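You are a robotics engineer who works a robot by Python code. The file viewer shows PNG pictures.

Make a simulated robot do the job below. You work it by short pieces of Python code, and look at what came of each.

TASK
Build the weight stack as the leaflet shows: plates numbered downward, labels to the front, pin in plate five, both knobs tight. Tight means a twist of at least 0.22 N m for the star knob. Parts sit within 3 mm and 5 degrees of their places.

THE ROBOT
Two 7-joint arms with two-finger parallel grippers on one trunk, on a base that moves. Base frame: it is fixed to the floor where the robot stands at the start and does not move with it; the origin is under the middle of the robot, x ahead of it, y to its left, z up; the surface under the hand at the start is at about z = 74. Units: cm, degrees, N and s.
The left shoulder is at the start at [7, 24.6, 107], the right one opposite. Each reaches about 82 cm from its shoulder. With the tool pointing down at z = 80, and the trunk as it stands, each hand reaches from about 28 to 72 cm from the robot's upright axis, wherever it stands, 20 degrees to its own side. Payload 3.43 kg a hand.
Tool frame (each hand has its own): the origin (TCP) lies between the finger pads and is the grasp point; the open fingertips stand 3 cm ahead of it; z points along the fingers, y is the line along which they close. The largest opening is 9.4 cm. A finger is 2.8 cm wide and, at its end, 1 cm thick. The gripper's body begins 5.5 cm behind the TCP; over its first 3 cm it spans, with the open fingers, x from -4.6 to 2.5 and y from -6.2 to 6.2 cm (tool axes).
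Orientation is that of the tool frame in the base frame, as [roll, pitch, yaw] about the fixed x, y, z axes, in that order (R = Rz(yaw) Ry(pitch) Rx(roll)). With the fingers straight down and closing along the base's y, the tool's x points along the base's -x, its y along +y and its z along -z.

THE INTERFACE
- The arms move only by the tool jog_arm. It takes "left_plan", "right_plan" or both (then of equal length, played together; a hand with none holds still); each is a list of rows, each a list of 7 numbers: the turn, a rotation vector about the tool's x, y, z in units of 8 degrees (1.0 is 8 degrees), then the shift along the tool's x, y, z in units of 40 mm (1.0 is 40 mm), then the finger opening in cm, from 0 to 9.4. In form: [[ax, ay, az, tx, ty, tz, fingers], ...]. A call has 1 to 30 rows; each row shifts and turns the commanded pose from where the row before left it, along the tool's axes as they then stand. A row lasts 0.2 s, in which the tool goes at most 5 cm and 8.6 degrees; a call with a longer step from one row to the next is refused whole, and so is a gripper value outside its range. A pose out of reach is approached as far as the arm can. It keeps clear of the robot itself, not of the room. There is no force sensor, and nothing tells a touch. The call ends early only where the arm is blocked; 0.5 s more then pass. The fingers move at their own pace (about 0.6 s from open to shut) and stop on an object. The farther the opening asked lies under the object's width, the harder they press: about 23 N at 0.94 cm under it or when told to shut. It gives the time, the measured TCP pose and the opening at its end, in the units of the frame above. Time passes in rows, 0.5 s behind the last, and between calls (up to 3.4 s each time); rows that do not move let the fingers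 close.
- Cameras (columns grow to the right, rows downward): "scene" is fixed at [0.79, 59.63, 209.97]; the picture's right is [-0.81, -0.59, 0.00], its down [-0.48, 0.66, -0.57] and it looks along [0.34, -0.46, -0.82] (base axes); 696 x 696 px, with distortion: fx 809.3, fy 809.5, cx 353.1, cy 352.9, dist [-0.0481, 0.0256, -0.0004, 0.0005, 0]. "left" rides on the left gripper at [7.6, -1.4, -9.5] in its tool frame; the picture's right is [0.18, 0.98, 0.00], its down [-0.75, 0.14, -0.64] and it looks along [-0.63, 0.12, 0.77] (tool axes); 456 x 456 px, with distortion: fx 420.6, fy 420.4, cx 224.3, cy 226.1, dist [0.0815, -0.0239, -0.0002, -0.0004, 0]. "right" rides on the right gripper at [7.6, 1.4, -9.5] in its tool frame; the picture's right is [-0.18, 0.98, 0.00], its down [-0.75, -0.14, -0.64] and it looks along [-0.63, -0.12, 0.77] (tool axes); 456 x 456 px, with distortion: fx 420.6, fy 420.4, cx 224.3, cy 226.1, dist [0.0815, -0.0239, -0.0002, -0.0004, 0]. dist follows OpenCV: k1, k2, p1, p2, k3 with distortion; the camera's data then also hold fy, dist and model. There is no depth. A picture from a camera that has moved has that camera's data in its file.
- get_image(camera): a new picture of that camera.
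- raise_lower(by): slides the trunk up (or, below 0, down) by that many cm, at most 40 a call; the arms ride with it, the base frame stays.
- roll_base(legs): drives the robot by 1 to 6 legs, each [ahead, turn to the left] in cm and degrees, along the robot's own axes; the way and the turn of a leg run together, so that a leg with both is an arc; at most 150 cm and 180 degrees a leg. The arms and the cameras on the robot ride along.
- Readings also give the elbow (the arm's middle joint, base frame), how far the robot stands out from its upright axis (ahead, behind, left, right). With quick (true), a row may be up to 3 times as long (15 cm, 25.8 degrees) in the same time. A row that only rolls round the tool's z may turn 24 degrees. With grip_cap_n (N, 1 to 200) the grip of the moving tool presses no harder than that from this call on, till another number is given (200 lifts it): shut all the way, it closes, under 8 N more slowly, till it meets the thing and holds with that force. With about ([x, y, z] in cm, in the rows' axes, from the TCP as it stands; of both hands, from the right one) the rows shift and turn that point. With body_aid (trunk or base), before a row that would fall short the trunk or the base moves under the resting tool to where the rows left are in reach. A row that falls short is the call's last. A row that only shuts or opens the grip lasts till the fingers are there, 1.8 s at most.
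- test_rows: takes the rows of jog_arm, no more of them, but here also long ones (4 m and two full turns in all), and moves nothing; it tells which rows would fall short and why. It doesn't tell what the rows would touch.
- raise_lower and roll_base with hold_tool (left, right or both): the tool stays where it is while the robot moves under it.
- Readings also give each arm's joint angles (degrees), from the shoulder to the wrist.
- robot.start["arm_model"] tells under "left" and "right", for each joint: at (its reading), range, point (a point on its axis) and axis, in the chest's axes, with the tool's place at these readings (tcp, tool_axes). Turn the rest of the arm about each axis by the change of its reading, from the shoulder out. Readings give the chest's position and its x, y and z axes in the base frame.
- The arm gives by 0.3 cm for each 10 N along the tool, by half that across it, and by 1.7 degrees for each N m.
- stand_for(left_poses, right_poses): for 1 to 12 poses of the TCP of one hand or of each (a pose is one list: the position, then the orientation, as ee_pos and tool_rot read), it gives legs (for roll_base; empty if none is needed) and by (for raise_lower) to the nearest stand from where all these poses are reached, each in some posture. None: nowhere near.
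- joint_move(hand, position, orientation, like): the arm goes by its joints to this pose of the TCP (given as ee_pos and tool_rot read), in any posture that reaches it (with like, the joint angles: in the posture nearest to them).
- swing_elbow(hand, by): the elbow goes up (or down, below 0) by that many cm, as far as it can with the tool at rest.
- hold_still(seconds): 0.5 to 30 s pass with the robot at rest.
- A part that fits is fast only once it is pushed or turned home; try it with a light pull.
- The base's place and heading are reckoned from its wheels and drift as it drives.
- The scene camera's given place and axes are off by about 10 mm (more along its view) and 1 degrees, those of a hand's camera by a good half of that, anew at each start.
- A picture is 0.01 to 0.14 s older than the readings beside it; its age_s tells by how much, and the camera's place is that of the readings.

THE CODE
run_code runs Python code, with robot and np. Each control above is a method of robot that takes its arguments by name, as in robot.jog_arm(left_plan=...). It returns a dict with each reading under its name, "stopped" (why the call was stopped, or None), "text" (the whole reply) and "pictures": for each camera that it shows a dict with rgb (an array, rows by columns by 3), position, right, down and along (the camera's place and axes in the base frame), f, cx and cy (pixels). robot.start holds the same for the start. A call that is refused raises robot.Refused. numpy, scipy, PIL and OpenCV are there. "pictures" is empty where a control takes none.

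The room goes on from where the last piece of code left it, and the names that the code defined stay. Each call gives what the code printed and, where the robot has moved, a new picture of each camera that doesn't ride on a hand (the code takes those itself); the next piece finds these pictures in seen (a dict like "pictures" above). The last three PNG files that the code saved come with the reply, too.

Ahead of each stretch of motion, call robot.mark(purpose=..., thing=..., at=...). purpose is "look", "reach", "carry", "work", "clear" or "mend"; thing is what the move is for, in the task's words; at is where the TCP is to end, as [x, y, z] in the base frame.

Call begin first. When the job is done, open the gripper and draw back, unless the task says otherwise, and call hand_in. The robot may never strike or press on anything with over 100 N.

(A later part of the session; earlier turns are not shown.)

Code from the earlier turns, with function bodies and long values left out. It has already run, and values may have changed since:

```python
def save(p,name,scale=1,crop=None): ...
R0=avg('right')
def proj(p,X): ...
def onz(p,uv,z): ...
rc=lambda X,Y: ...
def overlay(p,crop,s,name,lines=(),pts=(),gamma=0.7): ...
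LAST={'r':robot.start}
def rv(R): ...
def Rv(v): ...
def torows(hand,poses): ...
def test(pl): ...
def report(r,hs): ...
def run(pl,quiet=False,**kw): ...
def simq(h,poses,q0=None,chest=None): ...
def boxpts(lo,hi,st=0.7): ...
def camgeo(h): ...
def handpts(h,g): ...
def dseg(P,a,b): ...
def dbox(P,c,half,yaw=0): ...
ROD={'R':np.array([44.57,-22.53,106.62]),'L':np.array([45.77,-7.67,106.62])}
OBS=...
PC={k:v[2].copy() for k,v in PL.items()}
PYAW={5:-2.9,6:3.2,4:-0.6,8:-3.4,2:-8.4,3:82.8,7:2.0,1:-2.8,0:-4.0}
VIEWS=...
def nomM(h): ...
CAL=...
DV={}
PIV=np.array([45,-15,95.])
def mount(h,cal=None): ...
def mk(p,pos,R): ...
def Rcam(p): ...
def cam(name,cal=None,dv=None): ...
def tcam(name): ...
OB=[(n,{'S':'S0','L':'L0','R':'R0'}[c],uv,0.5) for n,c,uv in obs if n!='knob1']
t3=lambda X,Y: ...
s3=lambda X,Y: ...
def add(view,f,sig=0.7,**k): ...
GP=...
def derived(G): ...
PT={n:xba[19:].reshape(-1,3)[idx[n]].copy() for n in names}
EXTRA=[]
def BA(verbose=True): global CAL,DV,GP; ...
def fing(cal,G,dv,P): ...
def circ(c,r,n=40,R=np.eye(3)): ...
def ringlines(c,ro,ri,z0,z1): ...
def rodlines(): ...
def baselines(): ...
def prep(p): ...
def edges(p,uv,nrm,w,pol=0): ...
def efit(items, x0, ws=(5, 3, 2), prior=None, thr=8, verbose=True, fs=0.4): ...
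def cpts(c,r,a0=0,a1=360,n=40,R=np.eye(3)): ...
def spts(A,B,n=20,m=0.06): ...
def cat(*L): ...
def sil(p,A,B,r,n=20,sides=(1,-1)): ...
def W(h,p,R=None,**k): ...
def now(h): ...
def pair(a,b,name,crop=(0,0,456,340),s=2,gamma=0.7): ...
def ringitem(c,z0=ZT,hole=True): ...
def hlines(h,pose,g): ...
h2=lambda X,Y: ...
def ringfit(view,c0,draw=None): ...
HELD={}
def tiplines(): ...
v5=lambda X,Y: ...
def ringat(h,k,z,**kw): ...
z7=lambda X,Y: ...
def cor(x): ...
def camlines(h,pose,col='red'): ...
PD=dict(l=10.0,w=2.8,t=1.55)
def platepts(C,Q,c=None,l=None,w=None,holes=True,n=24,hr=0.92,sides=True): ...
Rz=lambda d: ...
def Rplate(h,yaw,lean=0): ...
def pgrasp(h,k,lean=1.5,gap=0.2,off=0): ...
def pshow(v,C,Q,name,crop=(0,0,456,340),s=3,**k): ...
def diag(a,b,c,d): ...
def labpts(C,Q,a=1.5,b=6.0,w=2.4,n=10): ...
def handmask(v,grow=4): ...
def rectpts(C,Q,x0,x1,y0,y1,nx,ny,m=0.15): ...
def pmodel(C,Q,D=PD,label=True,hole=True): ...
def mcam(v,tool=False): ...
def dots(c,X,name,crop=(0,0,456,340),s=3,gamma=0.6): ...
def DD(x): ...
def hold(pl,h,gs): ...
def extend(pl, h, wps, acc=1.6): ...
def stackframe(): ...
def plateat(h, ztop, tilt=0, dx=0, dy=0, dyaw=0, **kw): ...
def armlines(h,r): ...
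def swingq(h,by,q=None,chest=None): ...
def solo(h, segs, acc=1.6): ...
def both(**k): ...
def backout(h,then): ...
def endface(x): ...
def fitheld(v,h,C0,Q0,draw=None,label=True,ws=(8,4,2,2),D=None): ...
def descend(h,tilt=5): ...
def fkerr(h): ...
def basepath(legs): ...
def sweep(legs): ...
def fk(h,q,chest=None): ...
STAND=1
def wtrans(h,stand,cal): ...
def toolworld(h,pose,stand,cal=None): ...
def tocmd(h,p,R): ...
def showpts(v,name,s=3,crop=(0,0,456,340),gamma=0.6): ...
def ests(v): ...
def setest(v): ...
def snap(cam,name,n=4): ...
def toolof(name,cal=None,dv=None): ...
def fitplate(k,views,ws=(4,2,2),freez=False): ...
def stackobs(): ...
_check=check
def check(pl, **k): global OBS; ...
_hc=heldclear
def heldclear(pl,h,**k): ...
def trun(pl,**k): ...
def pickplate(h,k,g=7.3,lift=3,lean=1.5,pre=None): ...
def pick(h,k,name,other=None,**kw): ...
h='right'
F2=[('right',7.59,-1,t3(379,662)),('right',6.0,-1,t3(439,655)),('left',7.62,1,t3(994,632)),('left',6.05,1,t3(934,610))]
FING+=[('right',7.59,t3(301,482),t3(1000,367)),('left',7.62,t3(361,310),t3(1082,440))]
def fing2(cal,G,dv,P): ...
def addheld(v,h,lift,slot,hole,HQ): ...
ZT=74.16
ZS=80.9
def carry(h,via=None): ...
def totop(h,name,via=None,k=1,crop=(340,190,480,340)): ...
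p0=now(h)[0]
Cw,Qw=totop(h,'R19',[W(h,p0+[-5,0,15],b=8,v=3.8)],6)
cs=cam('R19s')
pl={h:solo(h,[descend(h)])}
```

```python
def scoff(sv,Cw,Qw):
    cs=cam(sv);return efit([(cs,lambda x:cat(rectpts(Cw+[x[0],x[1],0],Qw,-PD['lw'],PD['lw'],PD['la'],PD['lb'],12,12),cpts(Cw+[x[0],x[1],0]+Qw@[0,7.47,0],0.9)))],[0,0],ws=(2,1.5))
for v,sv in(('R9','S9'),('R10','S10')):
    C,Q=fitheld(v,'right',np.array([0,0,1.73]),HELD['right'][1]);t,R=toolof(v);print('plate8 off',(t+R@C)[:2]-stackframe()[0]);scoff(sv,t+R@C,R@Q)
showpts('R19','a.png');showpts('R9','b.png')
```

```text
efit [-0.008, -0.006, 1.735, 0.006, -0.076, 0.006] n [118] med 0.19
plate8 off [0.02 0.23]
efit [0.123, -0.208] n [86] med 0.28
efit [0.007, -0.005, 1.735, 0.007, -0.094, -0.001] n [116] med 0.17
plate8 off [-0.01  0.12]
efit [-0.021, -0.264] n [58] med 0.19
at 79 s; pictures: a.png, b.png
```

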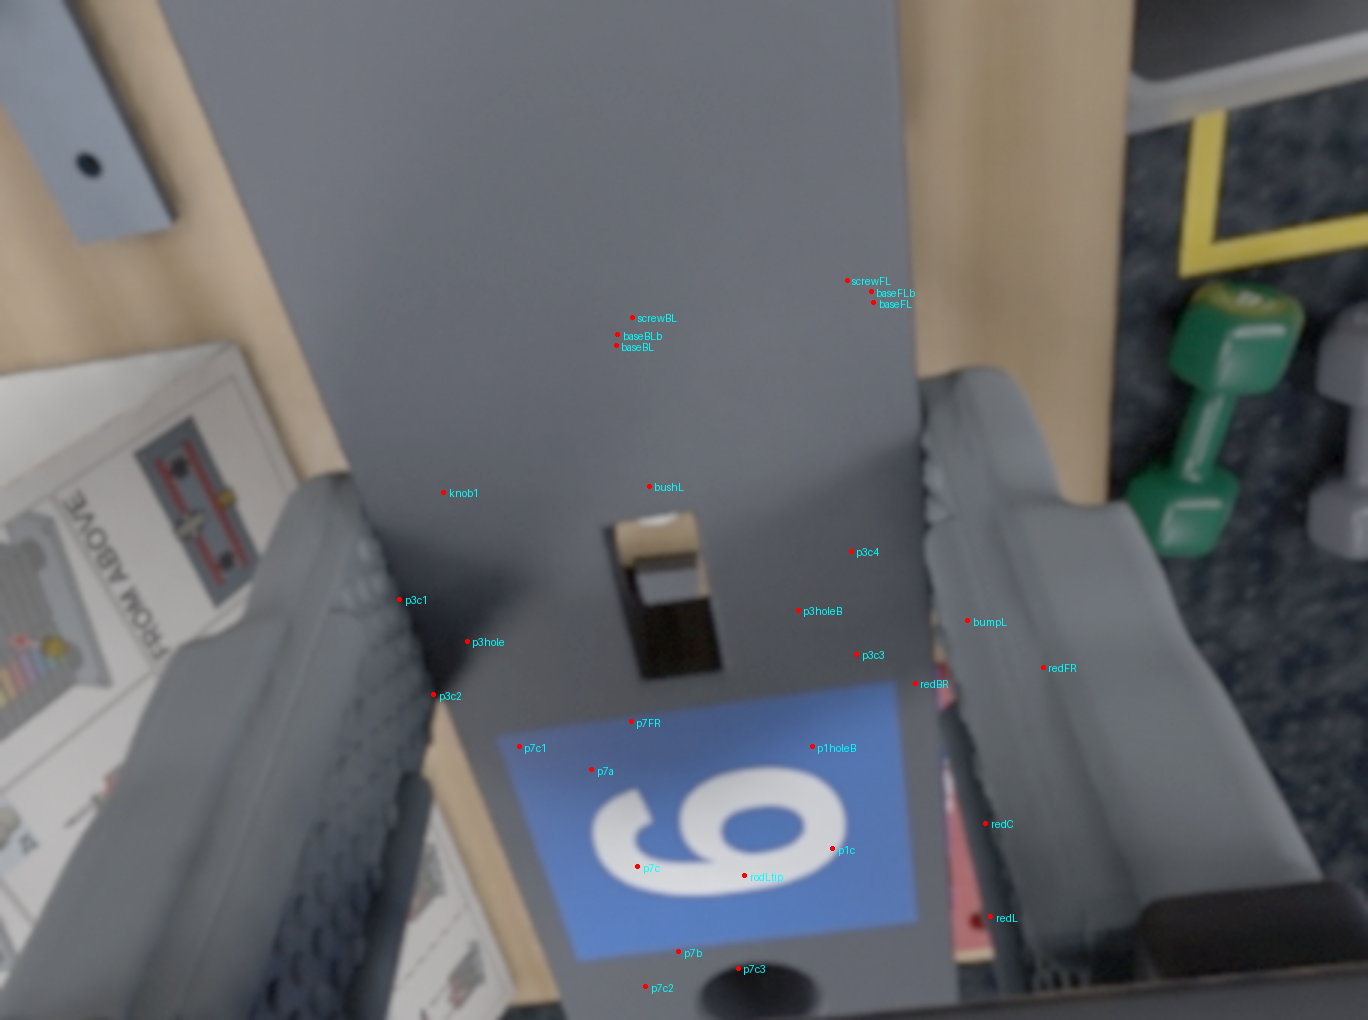

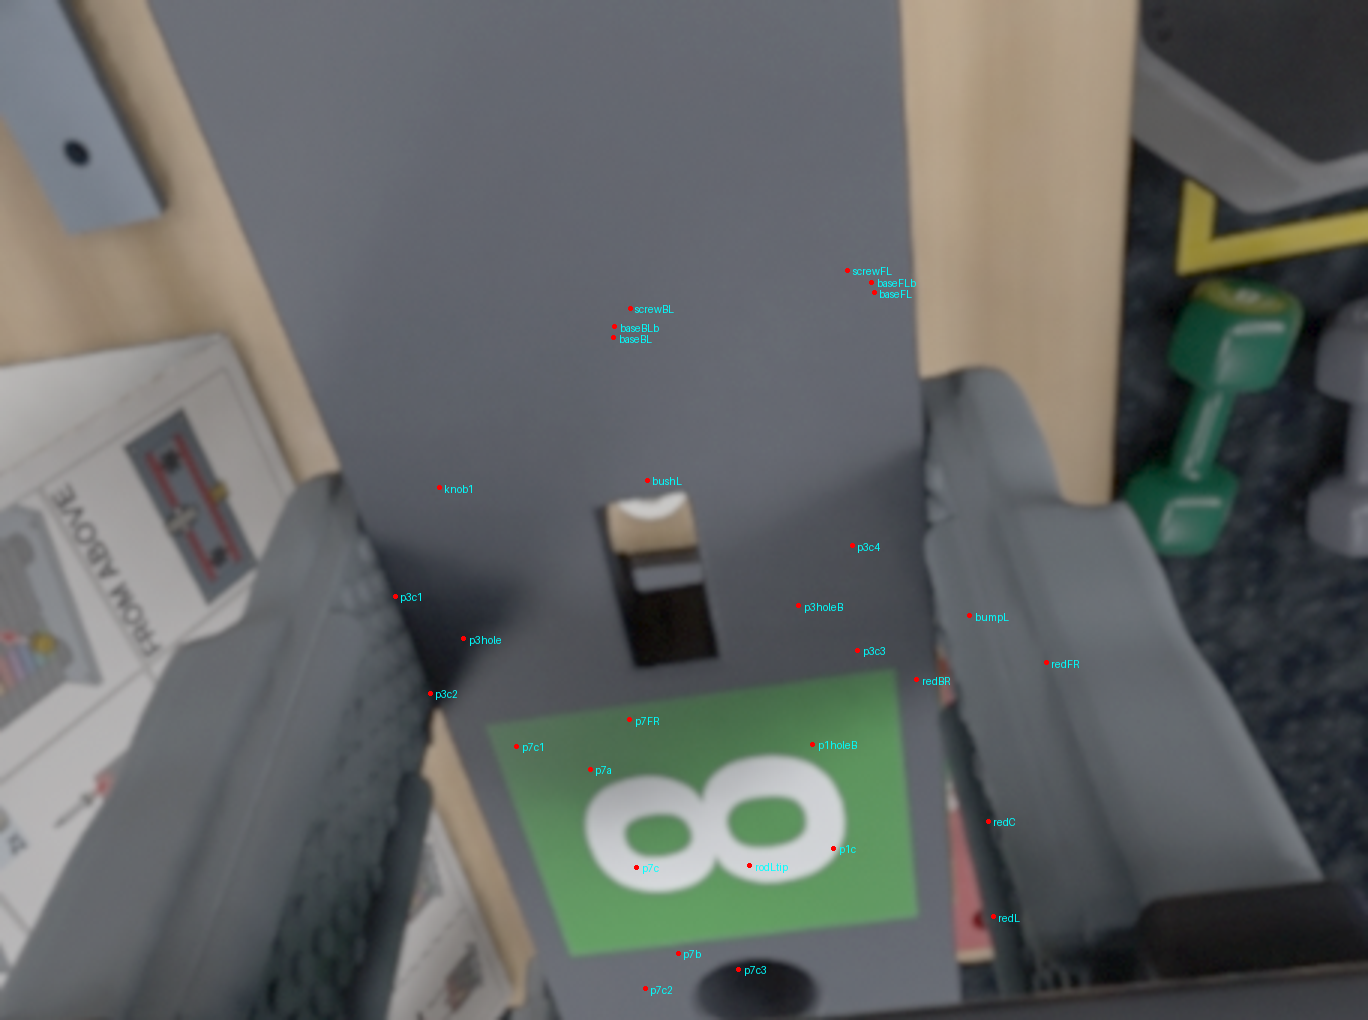

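```python
add('R9',t3,0.5,xbarholeL=(77,153),xbarFL=(163,214),leafc=(226,333));add('R19',t3,0.5,xbarholeL=(89,165),xbarFL=(175,227),leafc=(235,343))
add('S1',s3,0.4,xbarholeL=(535,525));add('S1',s3,0.8,leafc=(484,612));add('R0',rc,0.6,xbarholeL=(1189,671))
PT['xbarFL']=onz(cam('R9'),t3(163,214),74.9)
EXTRA.append(lambda cal,G,dv,P:[(P[n][2]-P['xbarholeL'][2])/0.03 for n in('xbarFL','xbarholeR','xbarholeM')])
BA(False);ROD['R'][:]=PT['rodRtip'];ROD['L'][:]=PT['rodLtip'];print(CAL['st1'],ROD,PT['xbarholeL'])
t,R=toolof('R19');print((t+R@HELD['right'][0])[:2]-stackframe()[0])
def descend(h,tilt=5,dx=0,dy=0,thick=1.5):
    z=ZS+thick+0.28;k=dict(dx=dx,dy=dy)
    return [plateat(h,107.8,v=1.2,b=0.3,**k),plateat(h,103.7,v=0.9,b=0.5,**k),plateat(h,99,tilt,v=1.6,b=0.5,**k),plateat(h,max(93,z+3),tilt,v=1.5,b=0.5,**k),plateat(h,z+1.5,tilt,v=2.4,b=0.5,**k),plateat(h,z,tilt,v=0.8,**k)]
r=robot.swing_elbow(hand=h,by=5.5);LAST['r']=r;report(r,[h]);print(fkerr(h))
pl={h:solo(h,[descend(h,dx=0.08,dy=0.08)])};check(pl,thr=3,skip=('stack','rodL'))
```

```text
[-0.34 -0.25 -0.41] {'R': array([ 44.65, -22.27, 106.67]), 'L': array([ 45.87,  -7.35, 106.67])} [ 66.93 -13.72  75.08]
[-0.15 -0.07]
right pos [ 45.33 -15.   111.  ] err [-0.22 -0.07 -0.11] rot err [ 0.08 -0.04 -0.04] w 5.78 elbow [25.53, -42.24, 133.41] q [164.9, 21.3, 54.6, 109.8, 3.1, -94.8, -0.6]
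clock 80.0 stopped None chest [10.67, -8.78, 106.97]
[-0.32  0.05  0.03]
right 19 rows; near: {('cam', 'rodR'): (0.43, 18), ('wrist', 'rodR'): (1.49, 16), ('fore', 'rodR'): (1.4, 18)}
  q end [146.31   2.68  40.52 128.02 -42.89 -38.83   2.76] elbow [ 34.87 -33.59 129.87] max ik err 0.02
at 80 s; pictures: scene
```

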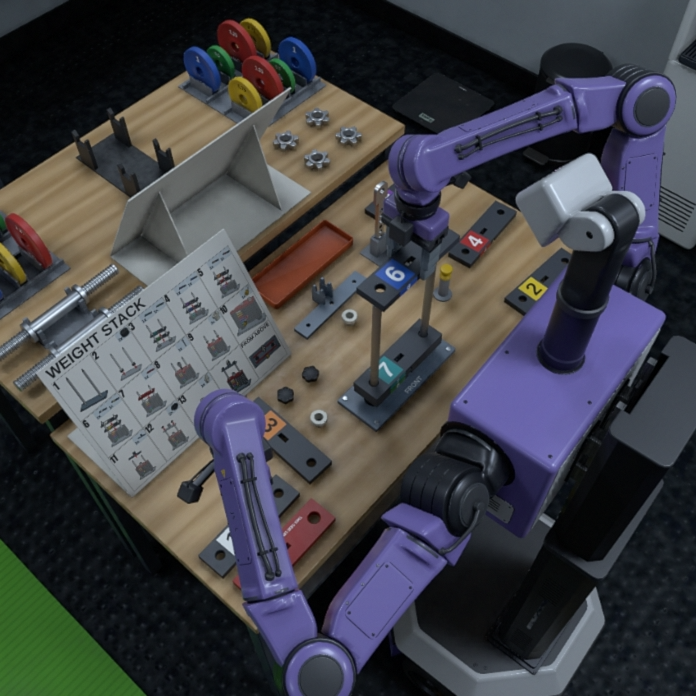

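```python
k=dict(dx=0.16,dy=0.05)
r=run({h:solo(h,[descend(h,**k)[:4]+[plateat(h,91,5,v=1.6,**k)]])});print(fkerr(h))
def state(h,name,label=True,D=None):
    snap(h,name);C,Q=fitheld(name,h,*HELD[h],label=label,D=D);t,R=toolof(name);c,yaw=stackframe()
    print('slip',C-HELD[h][0],np.degrees(rv(HELD[h][1].T@Q)),'| mid off',(t+R@(C-0.75*Q[:,2]))[:2]-c,'top z',round((t+R@C)[2],2))
state(h,'R20')
pl={h:solo(h,[descend(h,**k)[-2:]])};check(pl,thr=3,skip=('stack','rodL'))
```

```text
right pos [ 45.4  -14.84  92.89] err [-0.09  0.02 -0.03] rot err [ 0.04  0.55 -0.14] w 5.78 elbow [34.23, -41.95, 128.93] q [145.2, 20.0, 53.5, 127.0, -36.9, -65.2, 10.2]
clock 83.4 stopped None chest [10.65, -8.83, 106.83]
[-0.09  0.17  0.05]
efit [-0.336, -0.017, 1.931, 0.014, -0.102, 0.278] n [114] med 0.23
slip [ 0.03 -0.01  0.  ] [ 0.01 -0.1   0.28] | mid off [0.04 0.1 ] top z 91.03
right 6 rows; near: {('cam', 'rodR'): (0.35, 5), ('wrist', 'rodR'): (1.44, 5), ('fore', 'rodR'): (0.05, 5)}
  q end [137.22  12.46  46.39 127.85 -54.09 -51.15  15.17] elbow [ 37.76 -38.45 126.54] max ik err 0.02
at 83 s; pictures: scene
```

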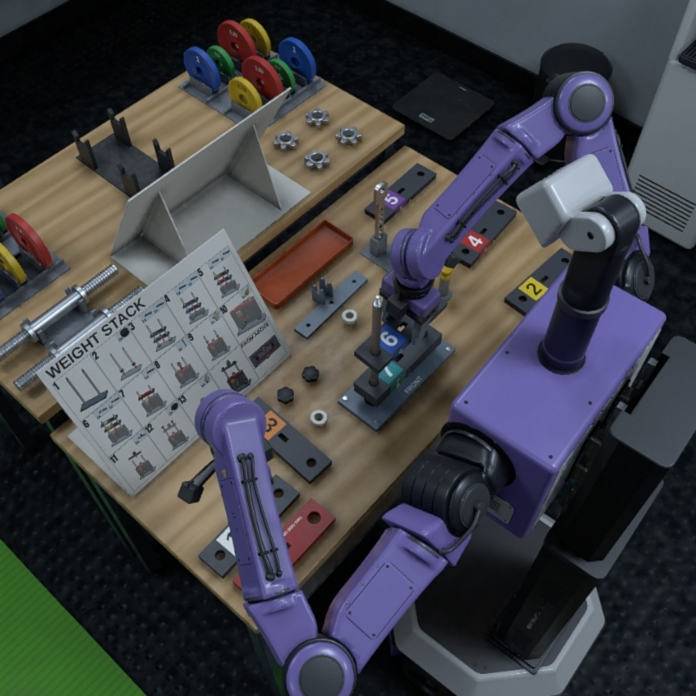

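```python
q=swingq(h,3.2);print(q);check(pl,q0=q,thr=3,skip=('stack','rodL'))
r=robot.swing_elbow(hand=h,by=3.2);LAST['r']=r;report(r,[h])
r=run({h:solo(h,[descend(h,**k)[-2:]])});print(fkerr(h));state(h,'R21');snap('scene','S21');save(VIEWS['S21']['p'],'a.png',5,(330,230,500,440))
```

```text
[155.14  11.94  46.28 127.01 -26.76 -55.27  -2.29]
right 6 rows; near: {('cam', 'rodR'): (0.35, 5), ('wrist', 'rodR'): (1.44, 5), ('fore', 'rodR'): (1.48, 5)}
  q end [147.47   1.57  39.96 127.86 -40.51 -37.79   0.43] elbow [ 34.41 -33.09 130.07] max ik err 0.02
right pos [ 45.31 -14.73  92.79] err [-0.18  0.13 -0.13] rot err [ 0.14  0.54 -0.04] w 5.78 elbow [31.79, -38.88, 131.29] q [152.8, 13.9, 47.6, 127.2, -29.8, -56.8, 0.6]
clock 84.2 stopped None chest [10.56, -8.91, 106.97]
right pos [ 45.43 -14.73  84.68] err [-0.06  0.13  0.08] rot err [0.02 0.35 0.06] w 5.78 elbow [35.17, -33.9, 129.88] q [146.0, 3.1, 41.2, 127.9, -42.9, -39.8, 3.5]
clock 85.8 stopped None chest [10.72, -8.93, 106.94]
[-0.16  0.09  0.13]
efit [-0.403, -0.021, 2.024, 0.385, -0.003, 0.269] n [116] med 0.2
slip [-0.04 -0.02  0.09] [ 0.38 -0.    0.27] | mid off [0.08 0.18] top z 82.69
at 86 s; pictures: scene, a.png
```

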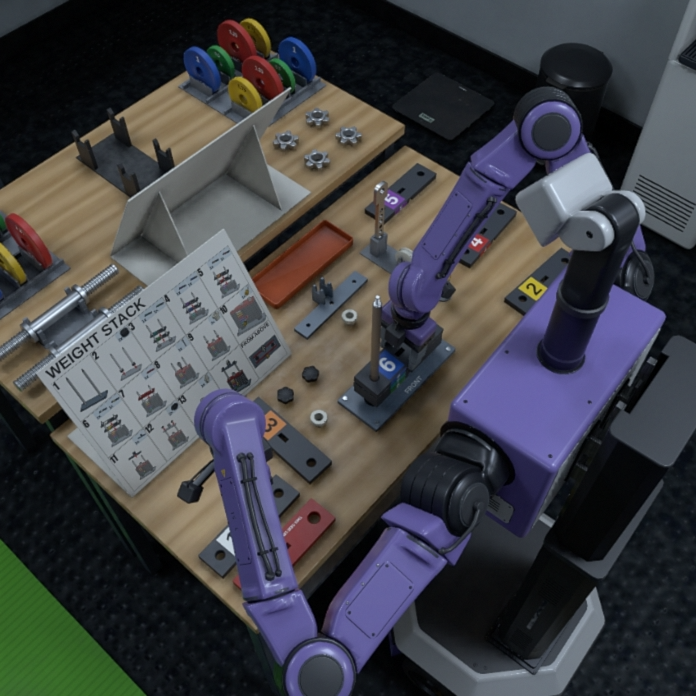

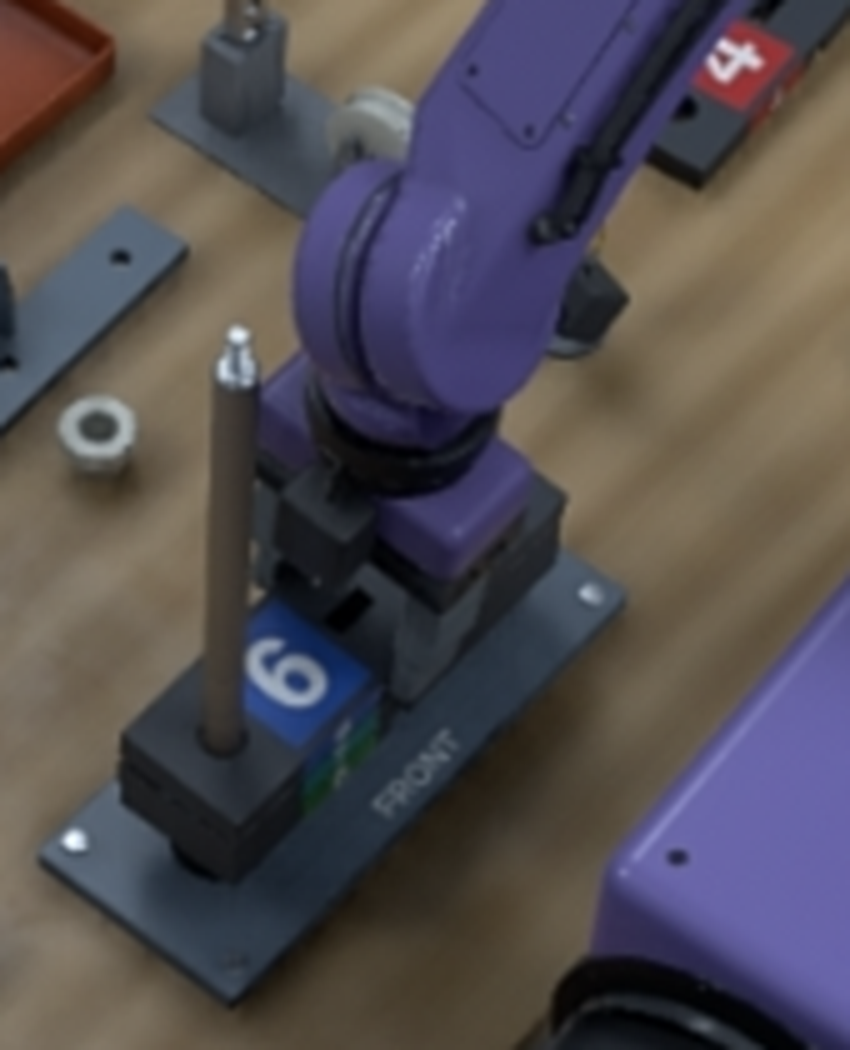

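```python
ZS+=1.5;stackobs()
def riseout(h,then,z=99.5):
    p,R=now(h);s=-1 if h=='right' else 1
    return [(7.6,7.6),[W(h,p+[-0.2,0,3],R,v=2.5,b=0.5),W(h,[p[0]-0.2,p[1],z],R,v=4,b=2),W(h,[p[0]+9.5,p[1]+2*s,z+3.5],R,b=4)]+then]
fitplate(5,['R17','S21'])
p5,R5=pgrasp(h,5)
pl={h:solo(h,riseout(h,[W(h,[64,-45,101],R5,b=6),W(h,p5+[0,0,7],R5)]))};check(pl,thr=1.8)
pl2={h:solo(h,riseout(h,[W(h,[64,-45,101],R5,b=6),W(h,p5,R5)]))};test(pl2);print(simq(h,pl2[h])[-1])
```

```text
5 efit [73.244, -56.863, -3.904] n [30, 191] med 0.23
right 23 rows; near: {('wrist', 'rodR'): (1.44, 1), ('cam', 'rodR'): (0.35, 1), ('fore', 'rodR'): (1.28, 1), ('finger', 'stack'): (0.69, 0)}
  q end [103.28  34.82  40.42  39.03 -23.86 -86.84 -69.43] elbow [ 41.19 -49.47 110.47] max ik err 0.01
24 rows: every row is in reach
(array([ 92.91,  32.18,  42.71,  32.15, -24.66, -80.91, -74.16]), array([ 42.17, -48.26, 106.08]), np.float64(0.002255126020520479))
at 86 s; pictures: scene
```

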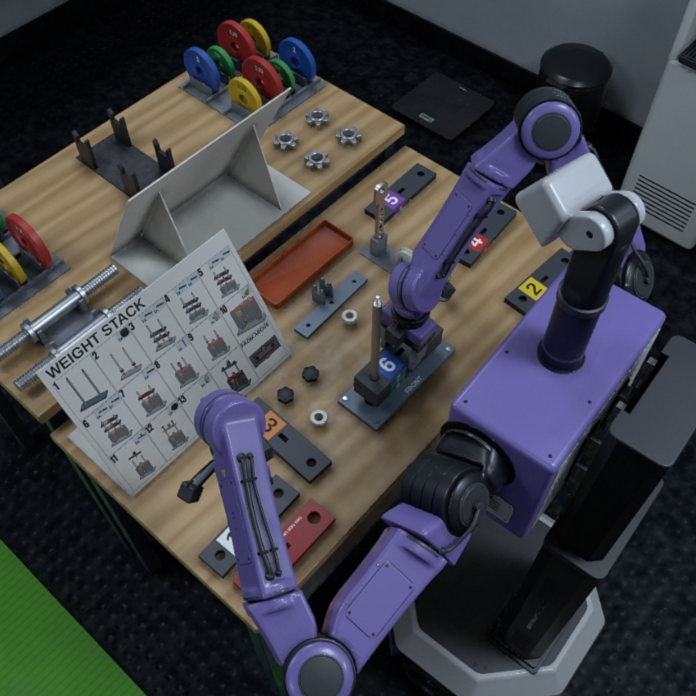

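```python
robot.mark(purpose='reach',thing='plate 5',at=p5.tolist())
r=run(pl);snap(h,'R22');snap('scene','S22')
fitplate(5,['R22'],ws=(8,4,2),freez=True);fitplate(5,['R22'])
dots(cam('R22'),pmodel(PC[5],Rz(PYAW[5]))[0],'a.png',s=2)
c,yaw=stackframe();efit([(cam('S22'),lambda x:pmodel(np.array([*c,x[0]]),Rz(yaw),hole=False))],[ZS],ws=(3,2));save(VIEWS['S22']['p'],'b.png',6,(330,300,470,440))
```

```text
right pos [ 73.9  -56.35  84.51] err [0.09 0.05 0.07] rot err [ 0.19 -0.21 -0.11] w 7.62 elbow [41.37, -49.24, 110.09] q [103.3, 34.3, 39.7, 38.1, -22.7, -87.0, -69.8]
clock 91.8 stopped None chest [10.7, -8.99, 106.86]
5 efit [73.321, -56.878, -3.639, 75.499] n [162] med 0.14
5 efit [73.294, -56.947, -3.698] n [162] med 0.28
efit [82.508] n [157] med 0.19
at 92 s; pictures: scene, a.png, b.png
```

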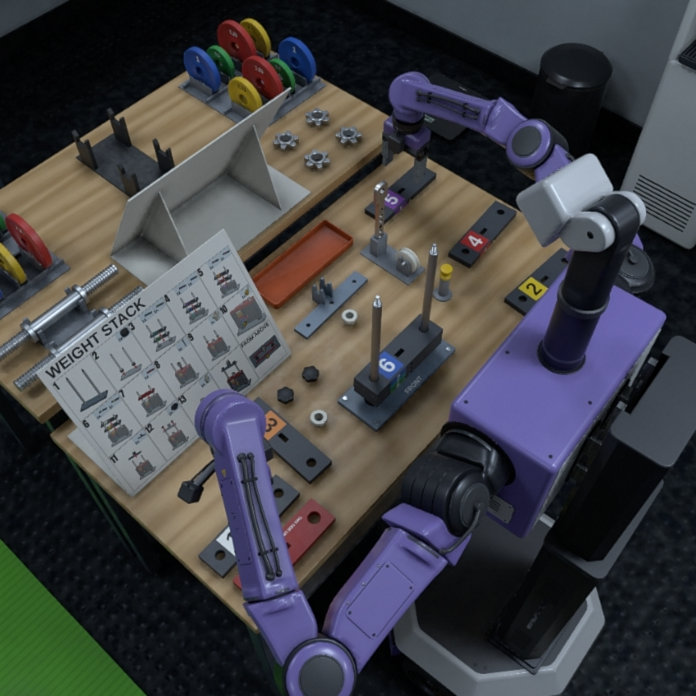

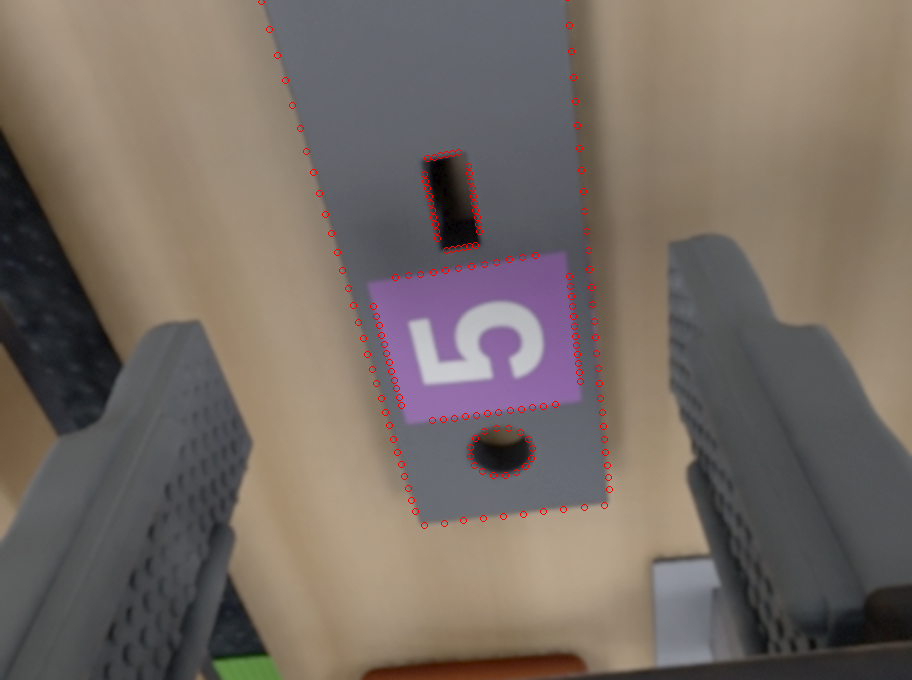

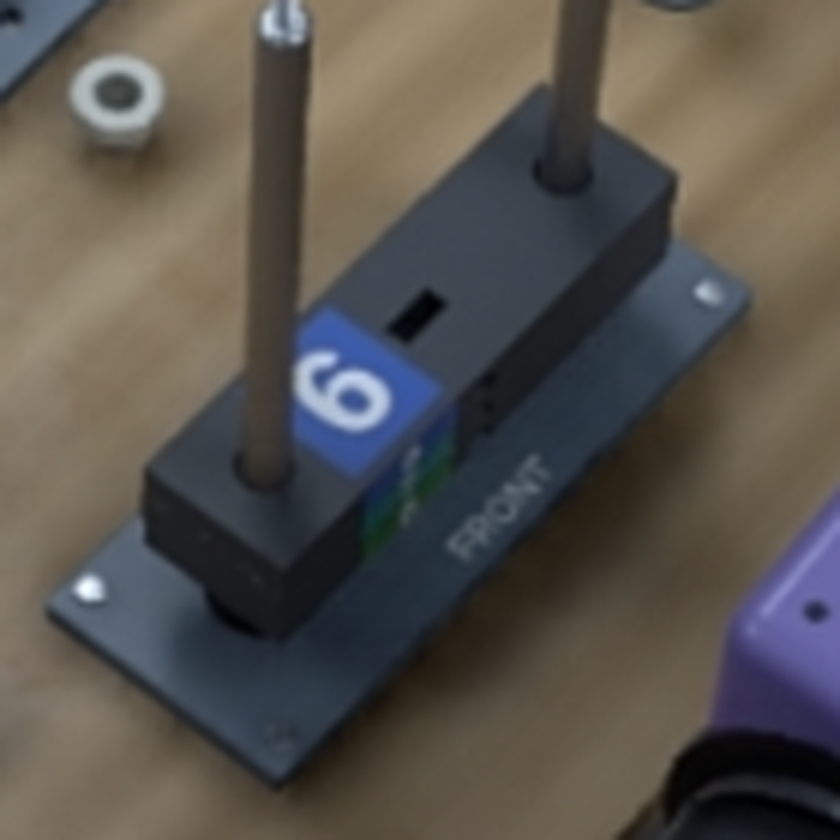

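```python
ZS=82.42;stackobs();PC[5][:2]=[73.31,-56.9]
def pick(h,k,name,other=None,**kw):
    segs,p,R=pickplate(h,k,**kw);segs=[segs[0],(6.6,6.1,5.6,4.4)];OBS.pop('plate%d'%k,None);pl={h:solo(h,segs)}
    if other: pl=both(**pl,**other)
    check(pl,thr=1.5)
    robot.mark(purpose='reach',thing='plate %d'%k if k else 'top plate',at=p.tolist())
    r=trun(pl)
    if r is None: return False
    snap(h,name);C0=R.T@(PC[k]-p);HELD[h]=fitheld(name,h,C0,R.T@Rz(PYAW[k]),'a.png',label=k!=0,D=dict(PD,hr=1.2) if k==0 else None);print('expected',C0)
    return abs(r[h+'_width']-5.8)<0.15 and not r['stopped']
if pick(h,5,'R23'):
    p0=now(h)[0]
    Cw,Qw=totop(h,'R24',[W(h,p0+[0,0,2.5],b=1,v=1.8),W(h,p0+[-8,-1,18],b=8,v=3.8)],5);scoff('R24s',Cw,Qw)
```

```text
right 9 rows; near: {('finger', 'table'): (0.15, 4)}
  q end [ 93.17  31.57  40.91  31.64 -22.79 -80.8  -74.88] elbow [ 42.27 -48.11 106.06] max ik err 0.01
right pos [ 73.92 -56.55  77.42] err [ 0.04 -0.11 -0.02] rot err [ 0.2  -0.01  0.08] w 5.84 elbow [42.38, -47.66, 105.88] q [92.3, 30.7, 40.6, 29.4, -21.1, -81.7, -75.8]
clock 94.5 stopped None chest [10.68, -8.99, 106.86]
efit [-0.115, -0.018, 1.88, 0.005, 0.077, -0.012] n [120] med 0.2
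expected [ 0.   -0.03  1.81]
held part near: {'table': (0.43, 0), 'rodR': (0.92, 23), 'rodL': (0.92, 23)}
right 24 rows; near: {('finger', 'table'): (0.74, 0)}
  q end [157.27  24.56  62.54 109.14  -2.66 -99.04   7.94] elbow [ 28.46 -43.82 131.64] max ik err 0.01
right pos [ 45.44 -14.71 111.23] err [-0.08 -0.05  0.15] rot err [ 0.   -0.02  0.16] w 5.8 elbow [31.77, -45.37, 128.88] q [147.0, 28.7, 73.5, 109.1, -7.0, -107.1, 18.7]
clock 100.6 stopped None chest [10.77, -8.86, 106.83]
efit [-0.131, -0.006, 1.966, 0.01, -1.208, 0.022] n [119] med 0.22
plate centre off [-0.08 -0.02] z 109.32 rot off [-0.11 -1.24  0.17]
efit [0.05, -0.244] n [86] med 0.26
at 101 s; pictures: scene, a.png, b.png
```

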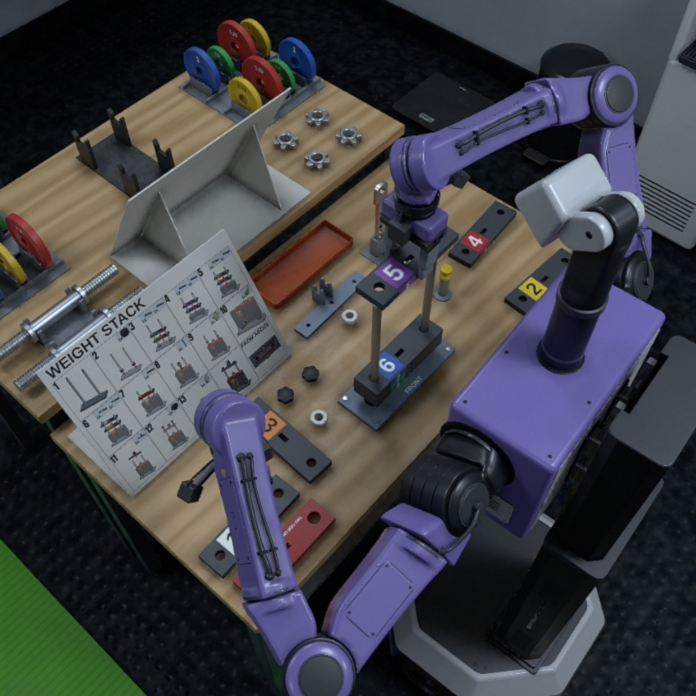

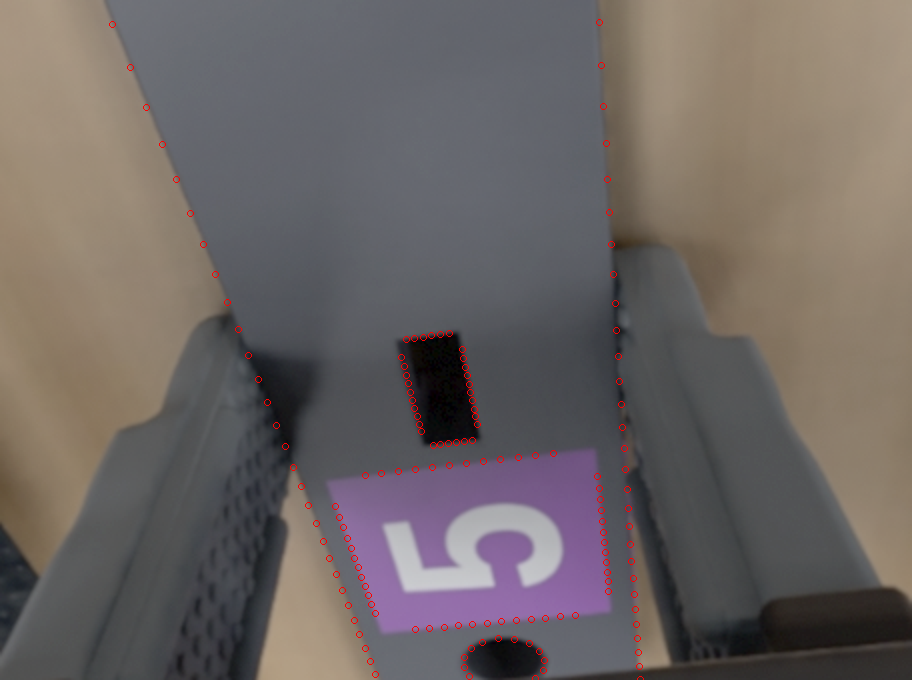

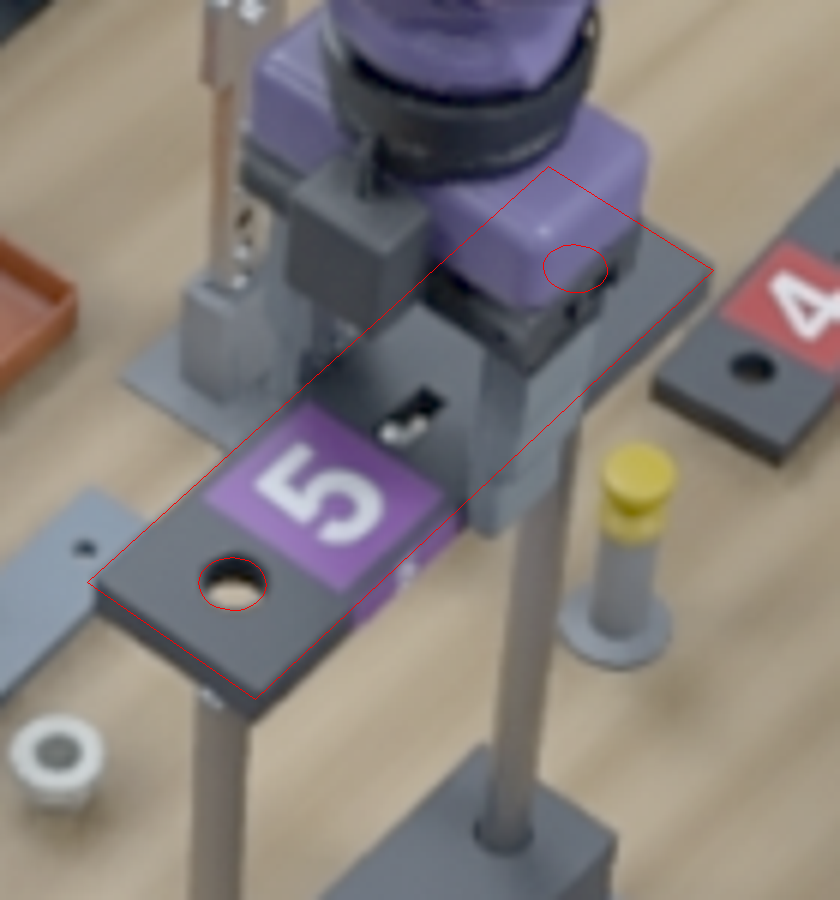

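```python
def lower(h,name,dx=0,dy=0,dyaw=0,need=1.3,label=True,D=None,thick=1.5,zmid=92,tilt=5):
    k=dict(dx=dx,dy=dy);ds=descend(h,tilt,thick=thick,**k);full={h:solo(h,[ds])};o=simq(h,full[h])
    def foreclear(q):
        pts=fk(h,q)[2];P=pts[5]+np.linspace(0,1,30)[:,None]*(pts[4]-pts[5]);Q,t=wtrans(h,STAND,CAL);P=(P-PIV)@Q.T+PIV+t
        return min(OBS[n](P).min() for n in('rodR','rodL'))-3.2
    fc=foreclear(o[-1][0]);print('forearm room',round(fc,2));check(full,thr=1.6,skip=('stack',))
    if fc>need: r=run(full)
    else:
        r=run({h:solo(h,[ds[:4]+[plateat(h,zmid,tilt,v=1.6,**k)]])})
        if r['stopped'] or abs(fkerr(h)[2])>0.6: print('check',fkerr(h));return False
        rest={h:solo(h,[ds[-2:]])}
        for by in (0,1.5,3,4.5,6,7.5,9):
            fc=foreclear(simq(h,rest[h],swingq(h,by) if by else None)[-1][0])
            if fc>need: break
        print('swing',by,fc)
        if by: r=robot.swing_elbow(hand=h,by=by);LAST['r']=r
        fc=foreclear(simq(h,rest[h])[-1][0]);print('after swing',fc,r[h+'_elbow'])
        if fc<0.4: return False
        r=run(rest)
    print(fkerr(h));state(h,name,label,D);snap('scene',name+'s');return True
lower(h,'R25',dx=0.08,dy=0.0);save(VIEWS['R25s']['p'],'a.png',5,(330,230,500,440))
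```

```text
forearm room -0.72
right 19 rows; near: {('cam', 'rodR'): (0.45, 12), ('fore', 'rodR'): (-0.72, 18)}
  q end [124.3   24.03  58.74 128.17 -58.96 -71.02  25.91] elbow [ 40.26 -43.88 121.06] max ik err 0.02
right pos [ 45.36 -14.66  94.27] err [-0.06  0.01  0.31] rot err [ 0.04  0.27 -0.02] w 5.8 elbow [37.23, -45.67, 123.59] q [131.3, 28.5, 66.4, 127.1, -43.2, -81.3, 23.2]
clock 104.1 stopped None chest [10.73, -8.91, 107.01]
swing 7.5 1.7747670110346778
after swing 1.6144851965255773 [31.61, -40.47, 131.27]
right pos [ 45.33 -14.59  86.46] err [-0.09  0.08  0.3 ] rot err [ 0.41 -0.06 -0.02] w 5.8 elbow [35.12, -36.52, 129.27] q [144.8, 8.4, 44.2, 128.4, -45.1, -45.8, 7.5]
clock 106.9 stopped None chest [10.83, -8.85, 106.96]
[0.04 0.04 0.15]
efit [-0.175, -0.021, 2.042, 0.001, 0.054, 0.236] n [120] med 0.24
slip [-0.04 -0.01  0.08] [0.   0.05 0.24] | mid off [0.05 0.09] top z 84.31
at 107 s; pictures: scene, a.png
```

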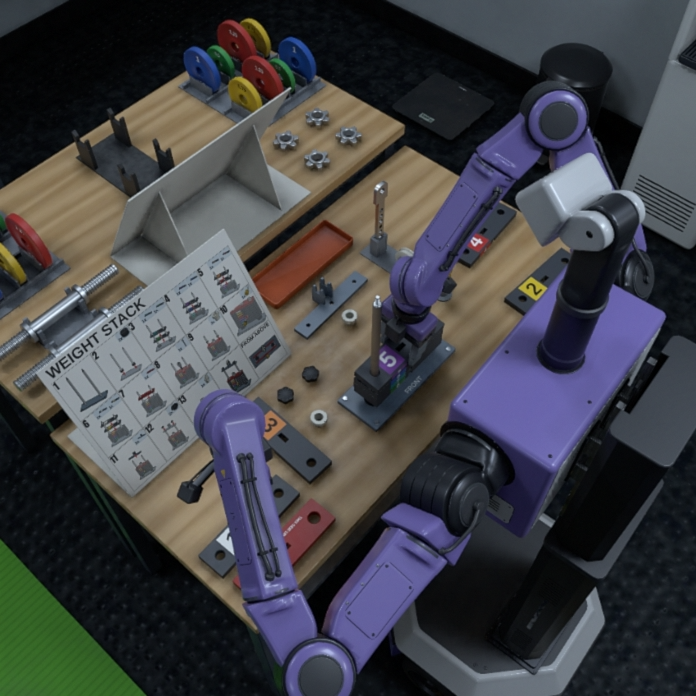

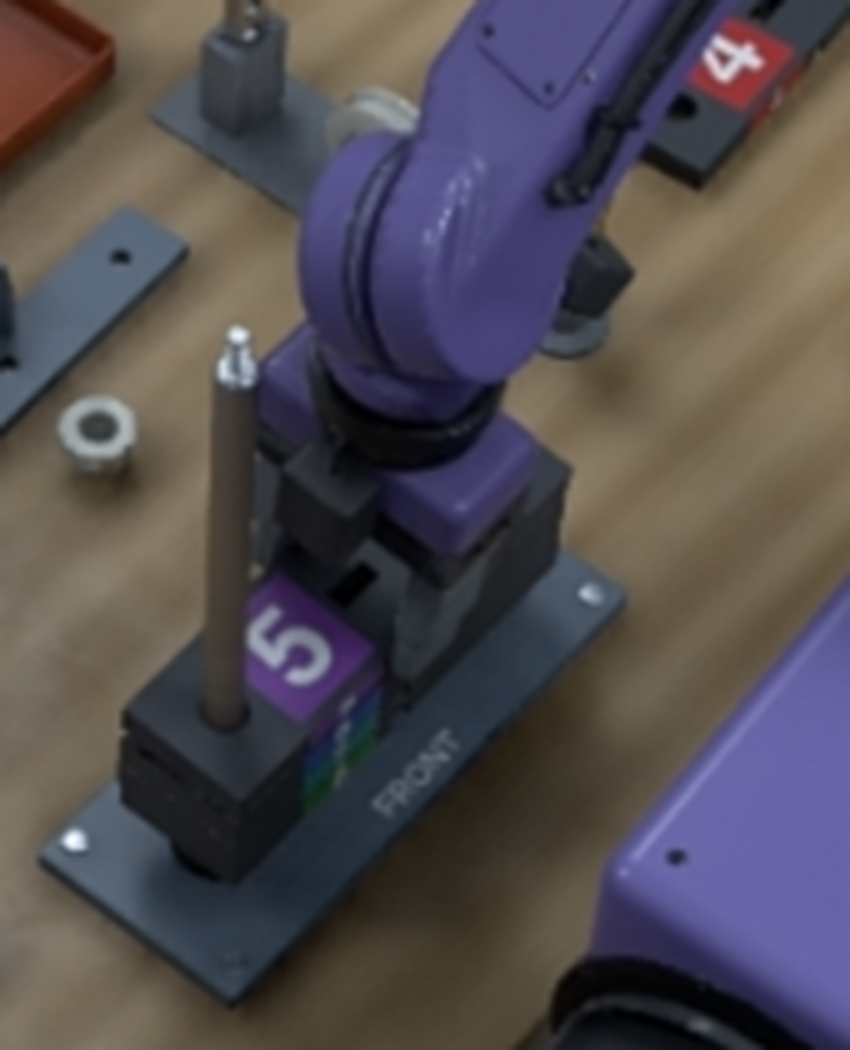

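```python
ZS+=1.5;stackobs()
_pa=plateat
def plateat(h,ztop,tilt=0,dx=0,dy=0,dyaw=0,**kw): return _pa(h,ztop,tilt,dx,dy,dyaw+DYAW[h],**kw)
DYAW={'right':0.22,'left':0.0}
fitplate(4,['R17','S22']);fitplate(2,['S16','R12'])
def pgrasp(h,k,lean=0.5,gap=0.15,off=0):
    R=Rplate(h,PYAW[k],lean);tip=np.array([*PC[k][:2],ZT+gap+2.8*np.sin(np.radians(abs(lean)))])+Rz(PYAW[k])@[0,off,0]
    return tip-3*R[:,2],R
def outandpick(h,k,name,via,g=7.3,other=None):
    p,R=pgrasp(h,k);OBS.pop('plate%d'%k,None)
    segs=riseout(h,[W(h,v,R,b=6) for v in via]+[W(h,p+[0,0,5],R,g=g,b=3),W(h,p+[0,0,1.5],R,b=1,v=2.2),W(h,p,R,v=1.2)])
    pl={h:solo(h,segs)};check(pl,thr=1.4)
    robot.mark(purpose='reach',thing='plate %d'%k if k else 'top plate',at=p.tolist())
    r=trun(pl)
    if r is None or r['stopped']: return False
    r=run({h:solo(h,[(6.6,6.1,5.6,4.4)])})
    snap(h,name);C0=R.T@(PC[k]-p);HELD[h]=fitheld(name,h,C0,R.T@Rz(PYAW[k]),'a.png',label=k!=0,D=dict(PD,hr=1.2) if k==0 else None);print('expected',C0)
    return abs(r[h+'_width']-5.8)<0.15 and not r['stopped']
PC[4][1]+=0.15
ok=outandpick(h,4,'R26',[[55,-45,98]]);print(ok)
```

```text
4 efit [51.207, -57.286, -0.777] n [152, 176] med 0.22
2 efit [33.434, -53.15, -8.899] n [190, 34] med 0.24
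right 23 rows; near: {('cam', 'rodR'): (0.45, 0), ('finger', 'stack'): (0.78, 1), ('finger', 'table'): (0.13, 22)}
  q end [147.56  81.37  10.41 104.71 -66.39 -78.11 -51.69] elbow [ 21.25 -62.36 109.52] max ik err 0.02
right pos [ 51.84 -56.69  77.17] err [ 0.01  0.15 -0.17] rot err [ 0.1  -0.1  -0.04] w 7.3 elbow [21.0, -62.47, 108.42] q [143.0, 82.6, 16.2, 104.6, -66.6, -80.0, -50.9]
clock 113.0 stopped None chest [10.68, -8.83, 106.74]
right pos [ 51.85 -56.69  77.16] err [ 0.02  0.15 -0.18] rot err [ 0.2  -0.   -0.04] w 5.81 elbow [21.13, -62.46, 108.67] q [142.9, 82.4, 16.2, 104.5, -66.5, -79.8, -51.0]
clock 114.6 stopped None chest [10.66, -8.83, 106.74]
efit [0.296, -0.007, 1.646, 0.012, 0.301, 0.084] n [121] med 0.17
expected [ 0.   -0.01  1.71]
True
at 115 s; pictures: scene, a.png
```

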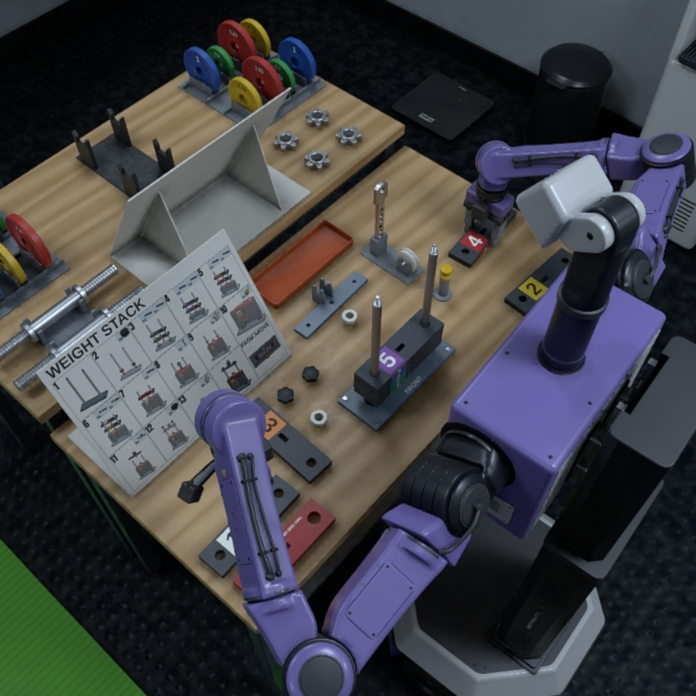

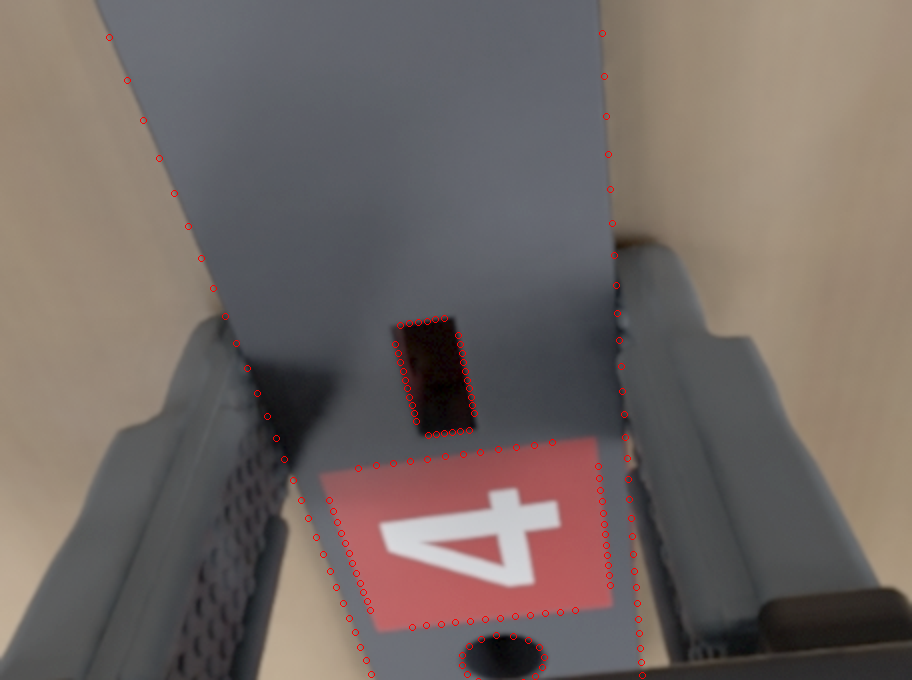

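```python
def place(h,k,name,via,crop=(340,190,480,340),**kw):
    o=totop(h,name+'t',via,k,crop)
    if o is None: return False
    Cw,Qw=o;c,yaw=stackframe()
    if h=='right': scoff(name+'ts',Cw,Qw)
    t,R=toolof(name+'t');e=Rz(-yaw)@(t-now(h)[0]);print('tracking error',e)
    if np.abs(Cw[:2]-c).max()>0.35 or abs(HELD[h][0][2]-1.8)>0.45: return False
    return lower(h,name,dx=-0.6*e[0]+BX[h][0],dy=-0.6*e[1]+BX[h][1],label=k!=0,D=dict(PD,hr=1.2) if k==0 else None,**kw)
BX={'right':(0.03,0.03),'left':(0,0)}
p0=now(h)[0]
print(place(h,4,'R27',[W(h,p0+[0,0,2.5],b=1,v=1.8),W(h,p0+[-1,3,16],b=8,v=3.8)]));save(VIEWS['R27s']['p'],'a.png',5,(330,230,500,440))
```

```text
held part near: {'table': (0.52, 0), 'rodR': (0.92, 21), 'rodL': (0.92, 21)}
right 22 rows; near: {('finger', 'table'): (0.65, 0)}
  q end [156.44  24.11  62.82 108.44  -2.23 -99.46   8.02] elbow [ 28.83 -43.45 131.42] max ik err 0.02
right pos [ 45.72 -14.27 110.74] err [ 0.13 -0.01 -0.11] rot err [ 0.21 -0.01 -0.06] w 5.81 elbow [32.39, -45.48, 128.47] q [145.6, 28.0, 73.7, 108.6, -7.6, -106.5, 18.9]
clock 119.9 stopped None chest [10.76, -8.92, 106.79]
efit [0.277, -0.006, 1.688, 0.05, -0.344, -0.058] n [121] med 0.29
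plate centre off [ 0.07 -0.  ] z 109.02 rot off [ 0.24 -0.39  0.01]
efit [0.086, -0.217] n [85] med 0.3
tracking error [ 0.08 -0.02 -0.14]
forearm room 0.37
right 18 rows; near: {('cam', 'rodR'): (0.56, 12), ('fore', 'rodR'): (0.37, 17), ('wrist', 'rodL'): (1.51, 17)}
  q end [125.37  23.79  60.38 127.7  -56.24 -72.52  25.66] elbow [ 39.99 -43.78 121.54] max ik err 0.02
right pos [ 45.41 -14.14  93.88] err [0.03 0.08 0.2 ] rot err [ 0.07  0.15 -0.22] w 5.81 elbow [37.1, -45.13, 124.09] q [132.3, 26.8, 65.7, 126.4, -42.9, -80.0, 22.9]
clock 123.4 stopped None chest [10.76, -8.93, 106.84]
swing 3 1.3543354891894976
after swing 1.260096713844919 [35.41, -43.41, 127.14]
right pos [ 45.32 -14.25  87.63] err [-0.06 -0.03  0.25] rot err [ 0.06  0.05 -0.22] w 5.81 elbow [38.14, -41.46, 125.44] q [134.6, 18.7, 53.8, 127.8, -51.9, -62.5, 19.4]
clock 125.7 stopped None chest [10.89, -8.84, 106.94]
[0.18 0.02 0.39]
efit [0.248, -0.02, 1.76, 0.697, -0.119, 0.166] n [119] med 0.21
slip [-0.03 -0.01  0.07] [ 0.7  -0.12  0.17] | mid off [0.03 0.03] top z 85.91
True
at 126 s; pictures: scene, b.png, a.png
```

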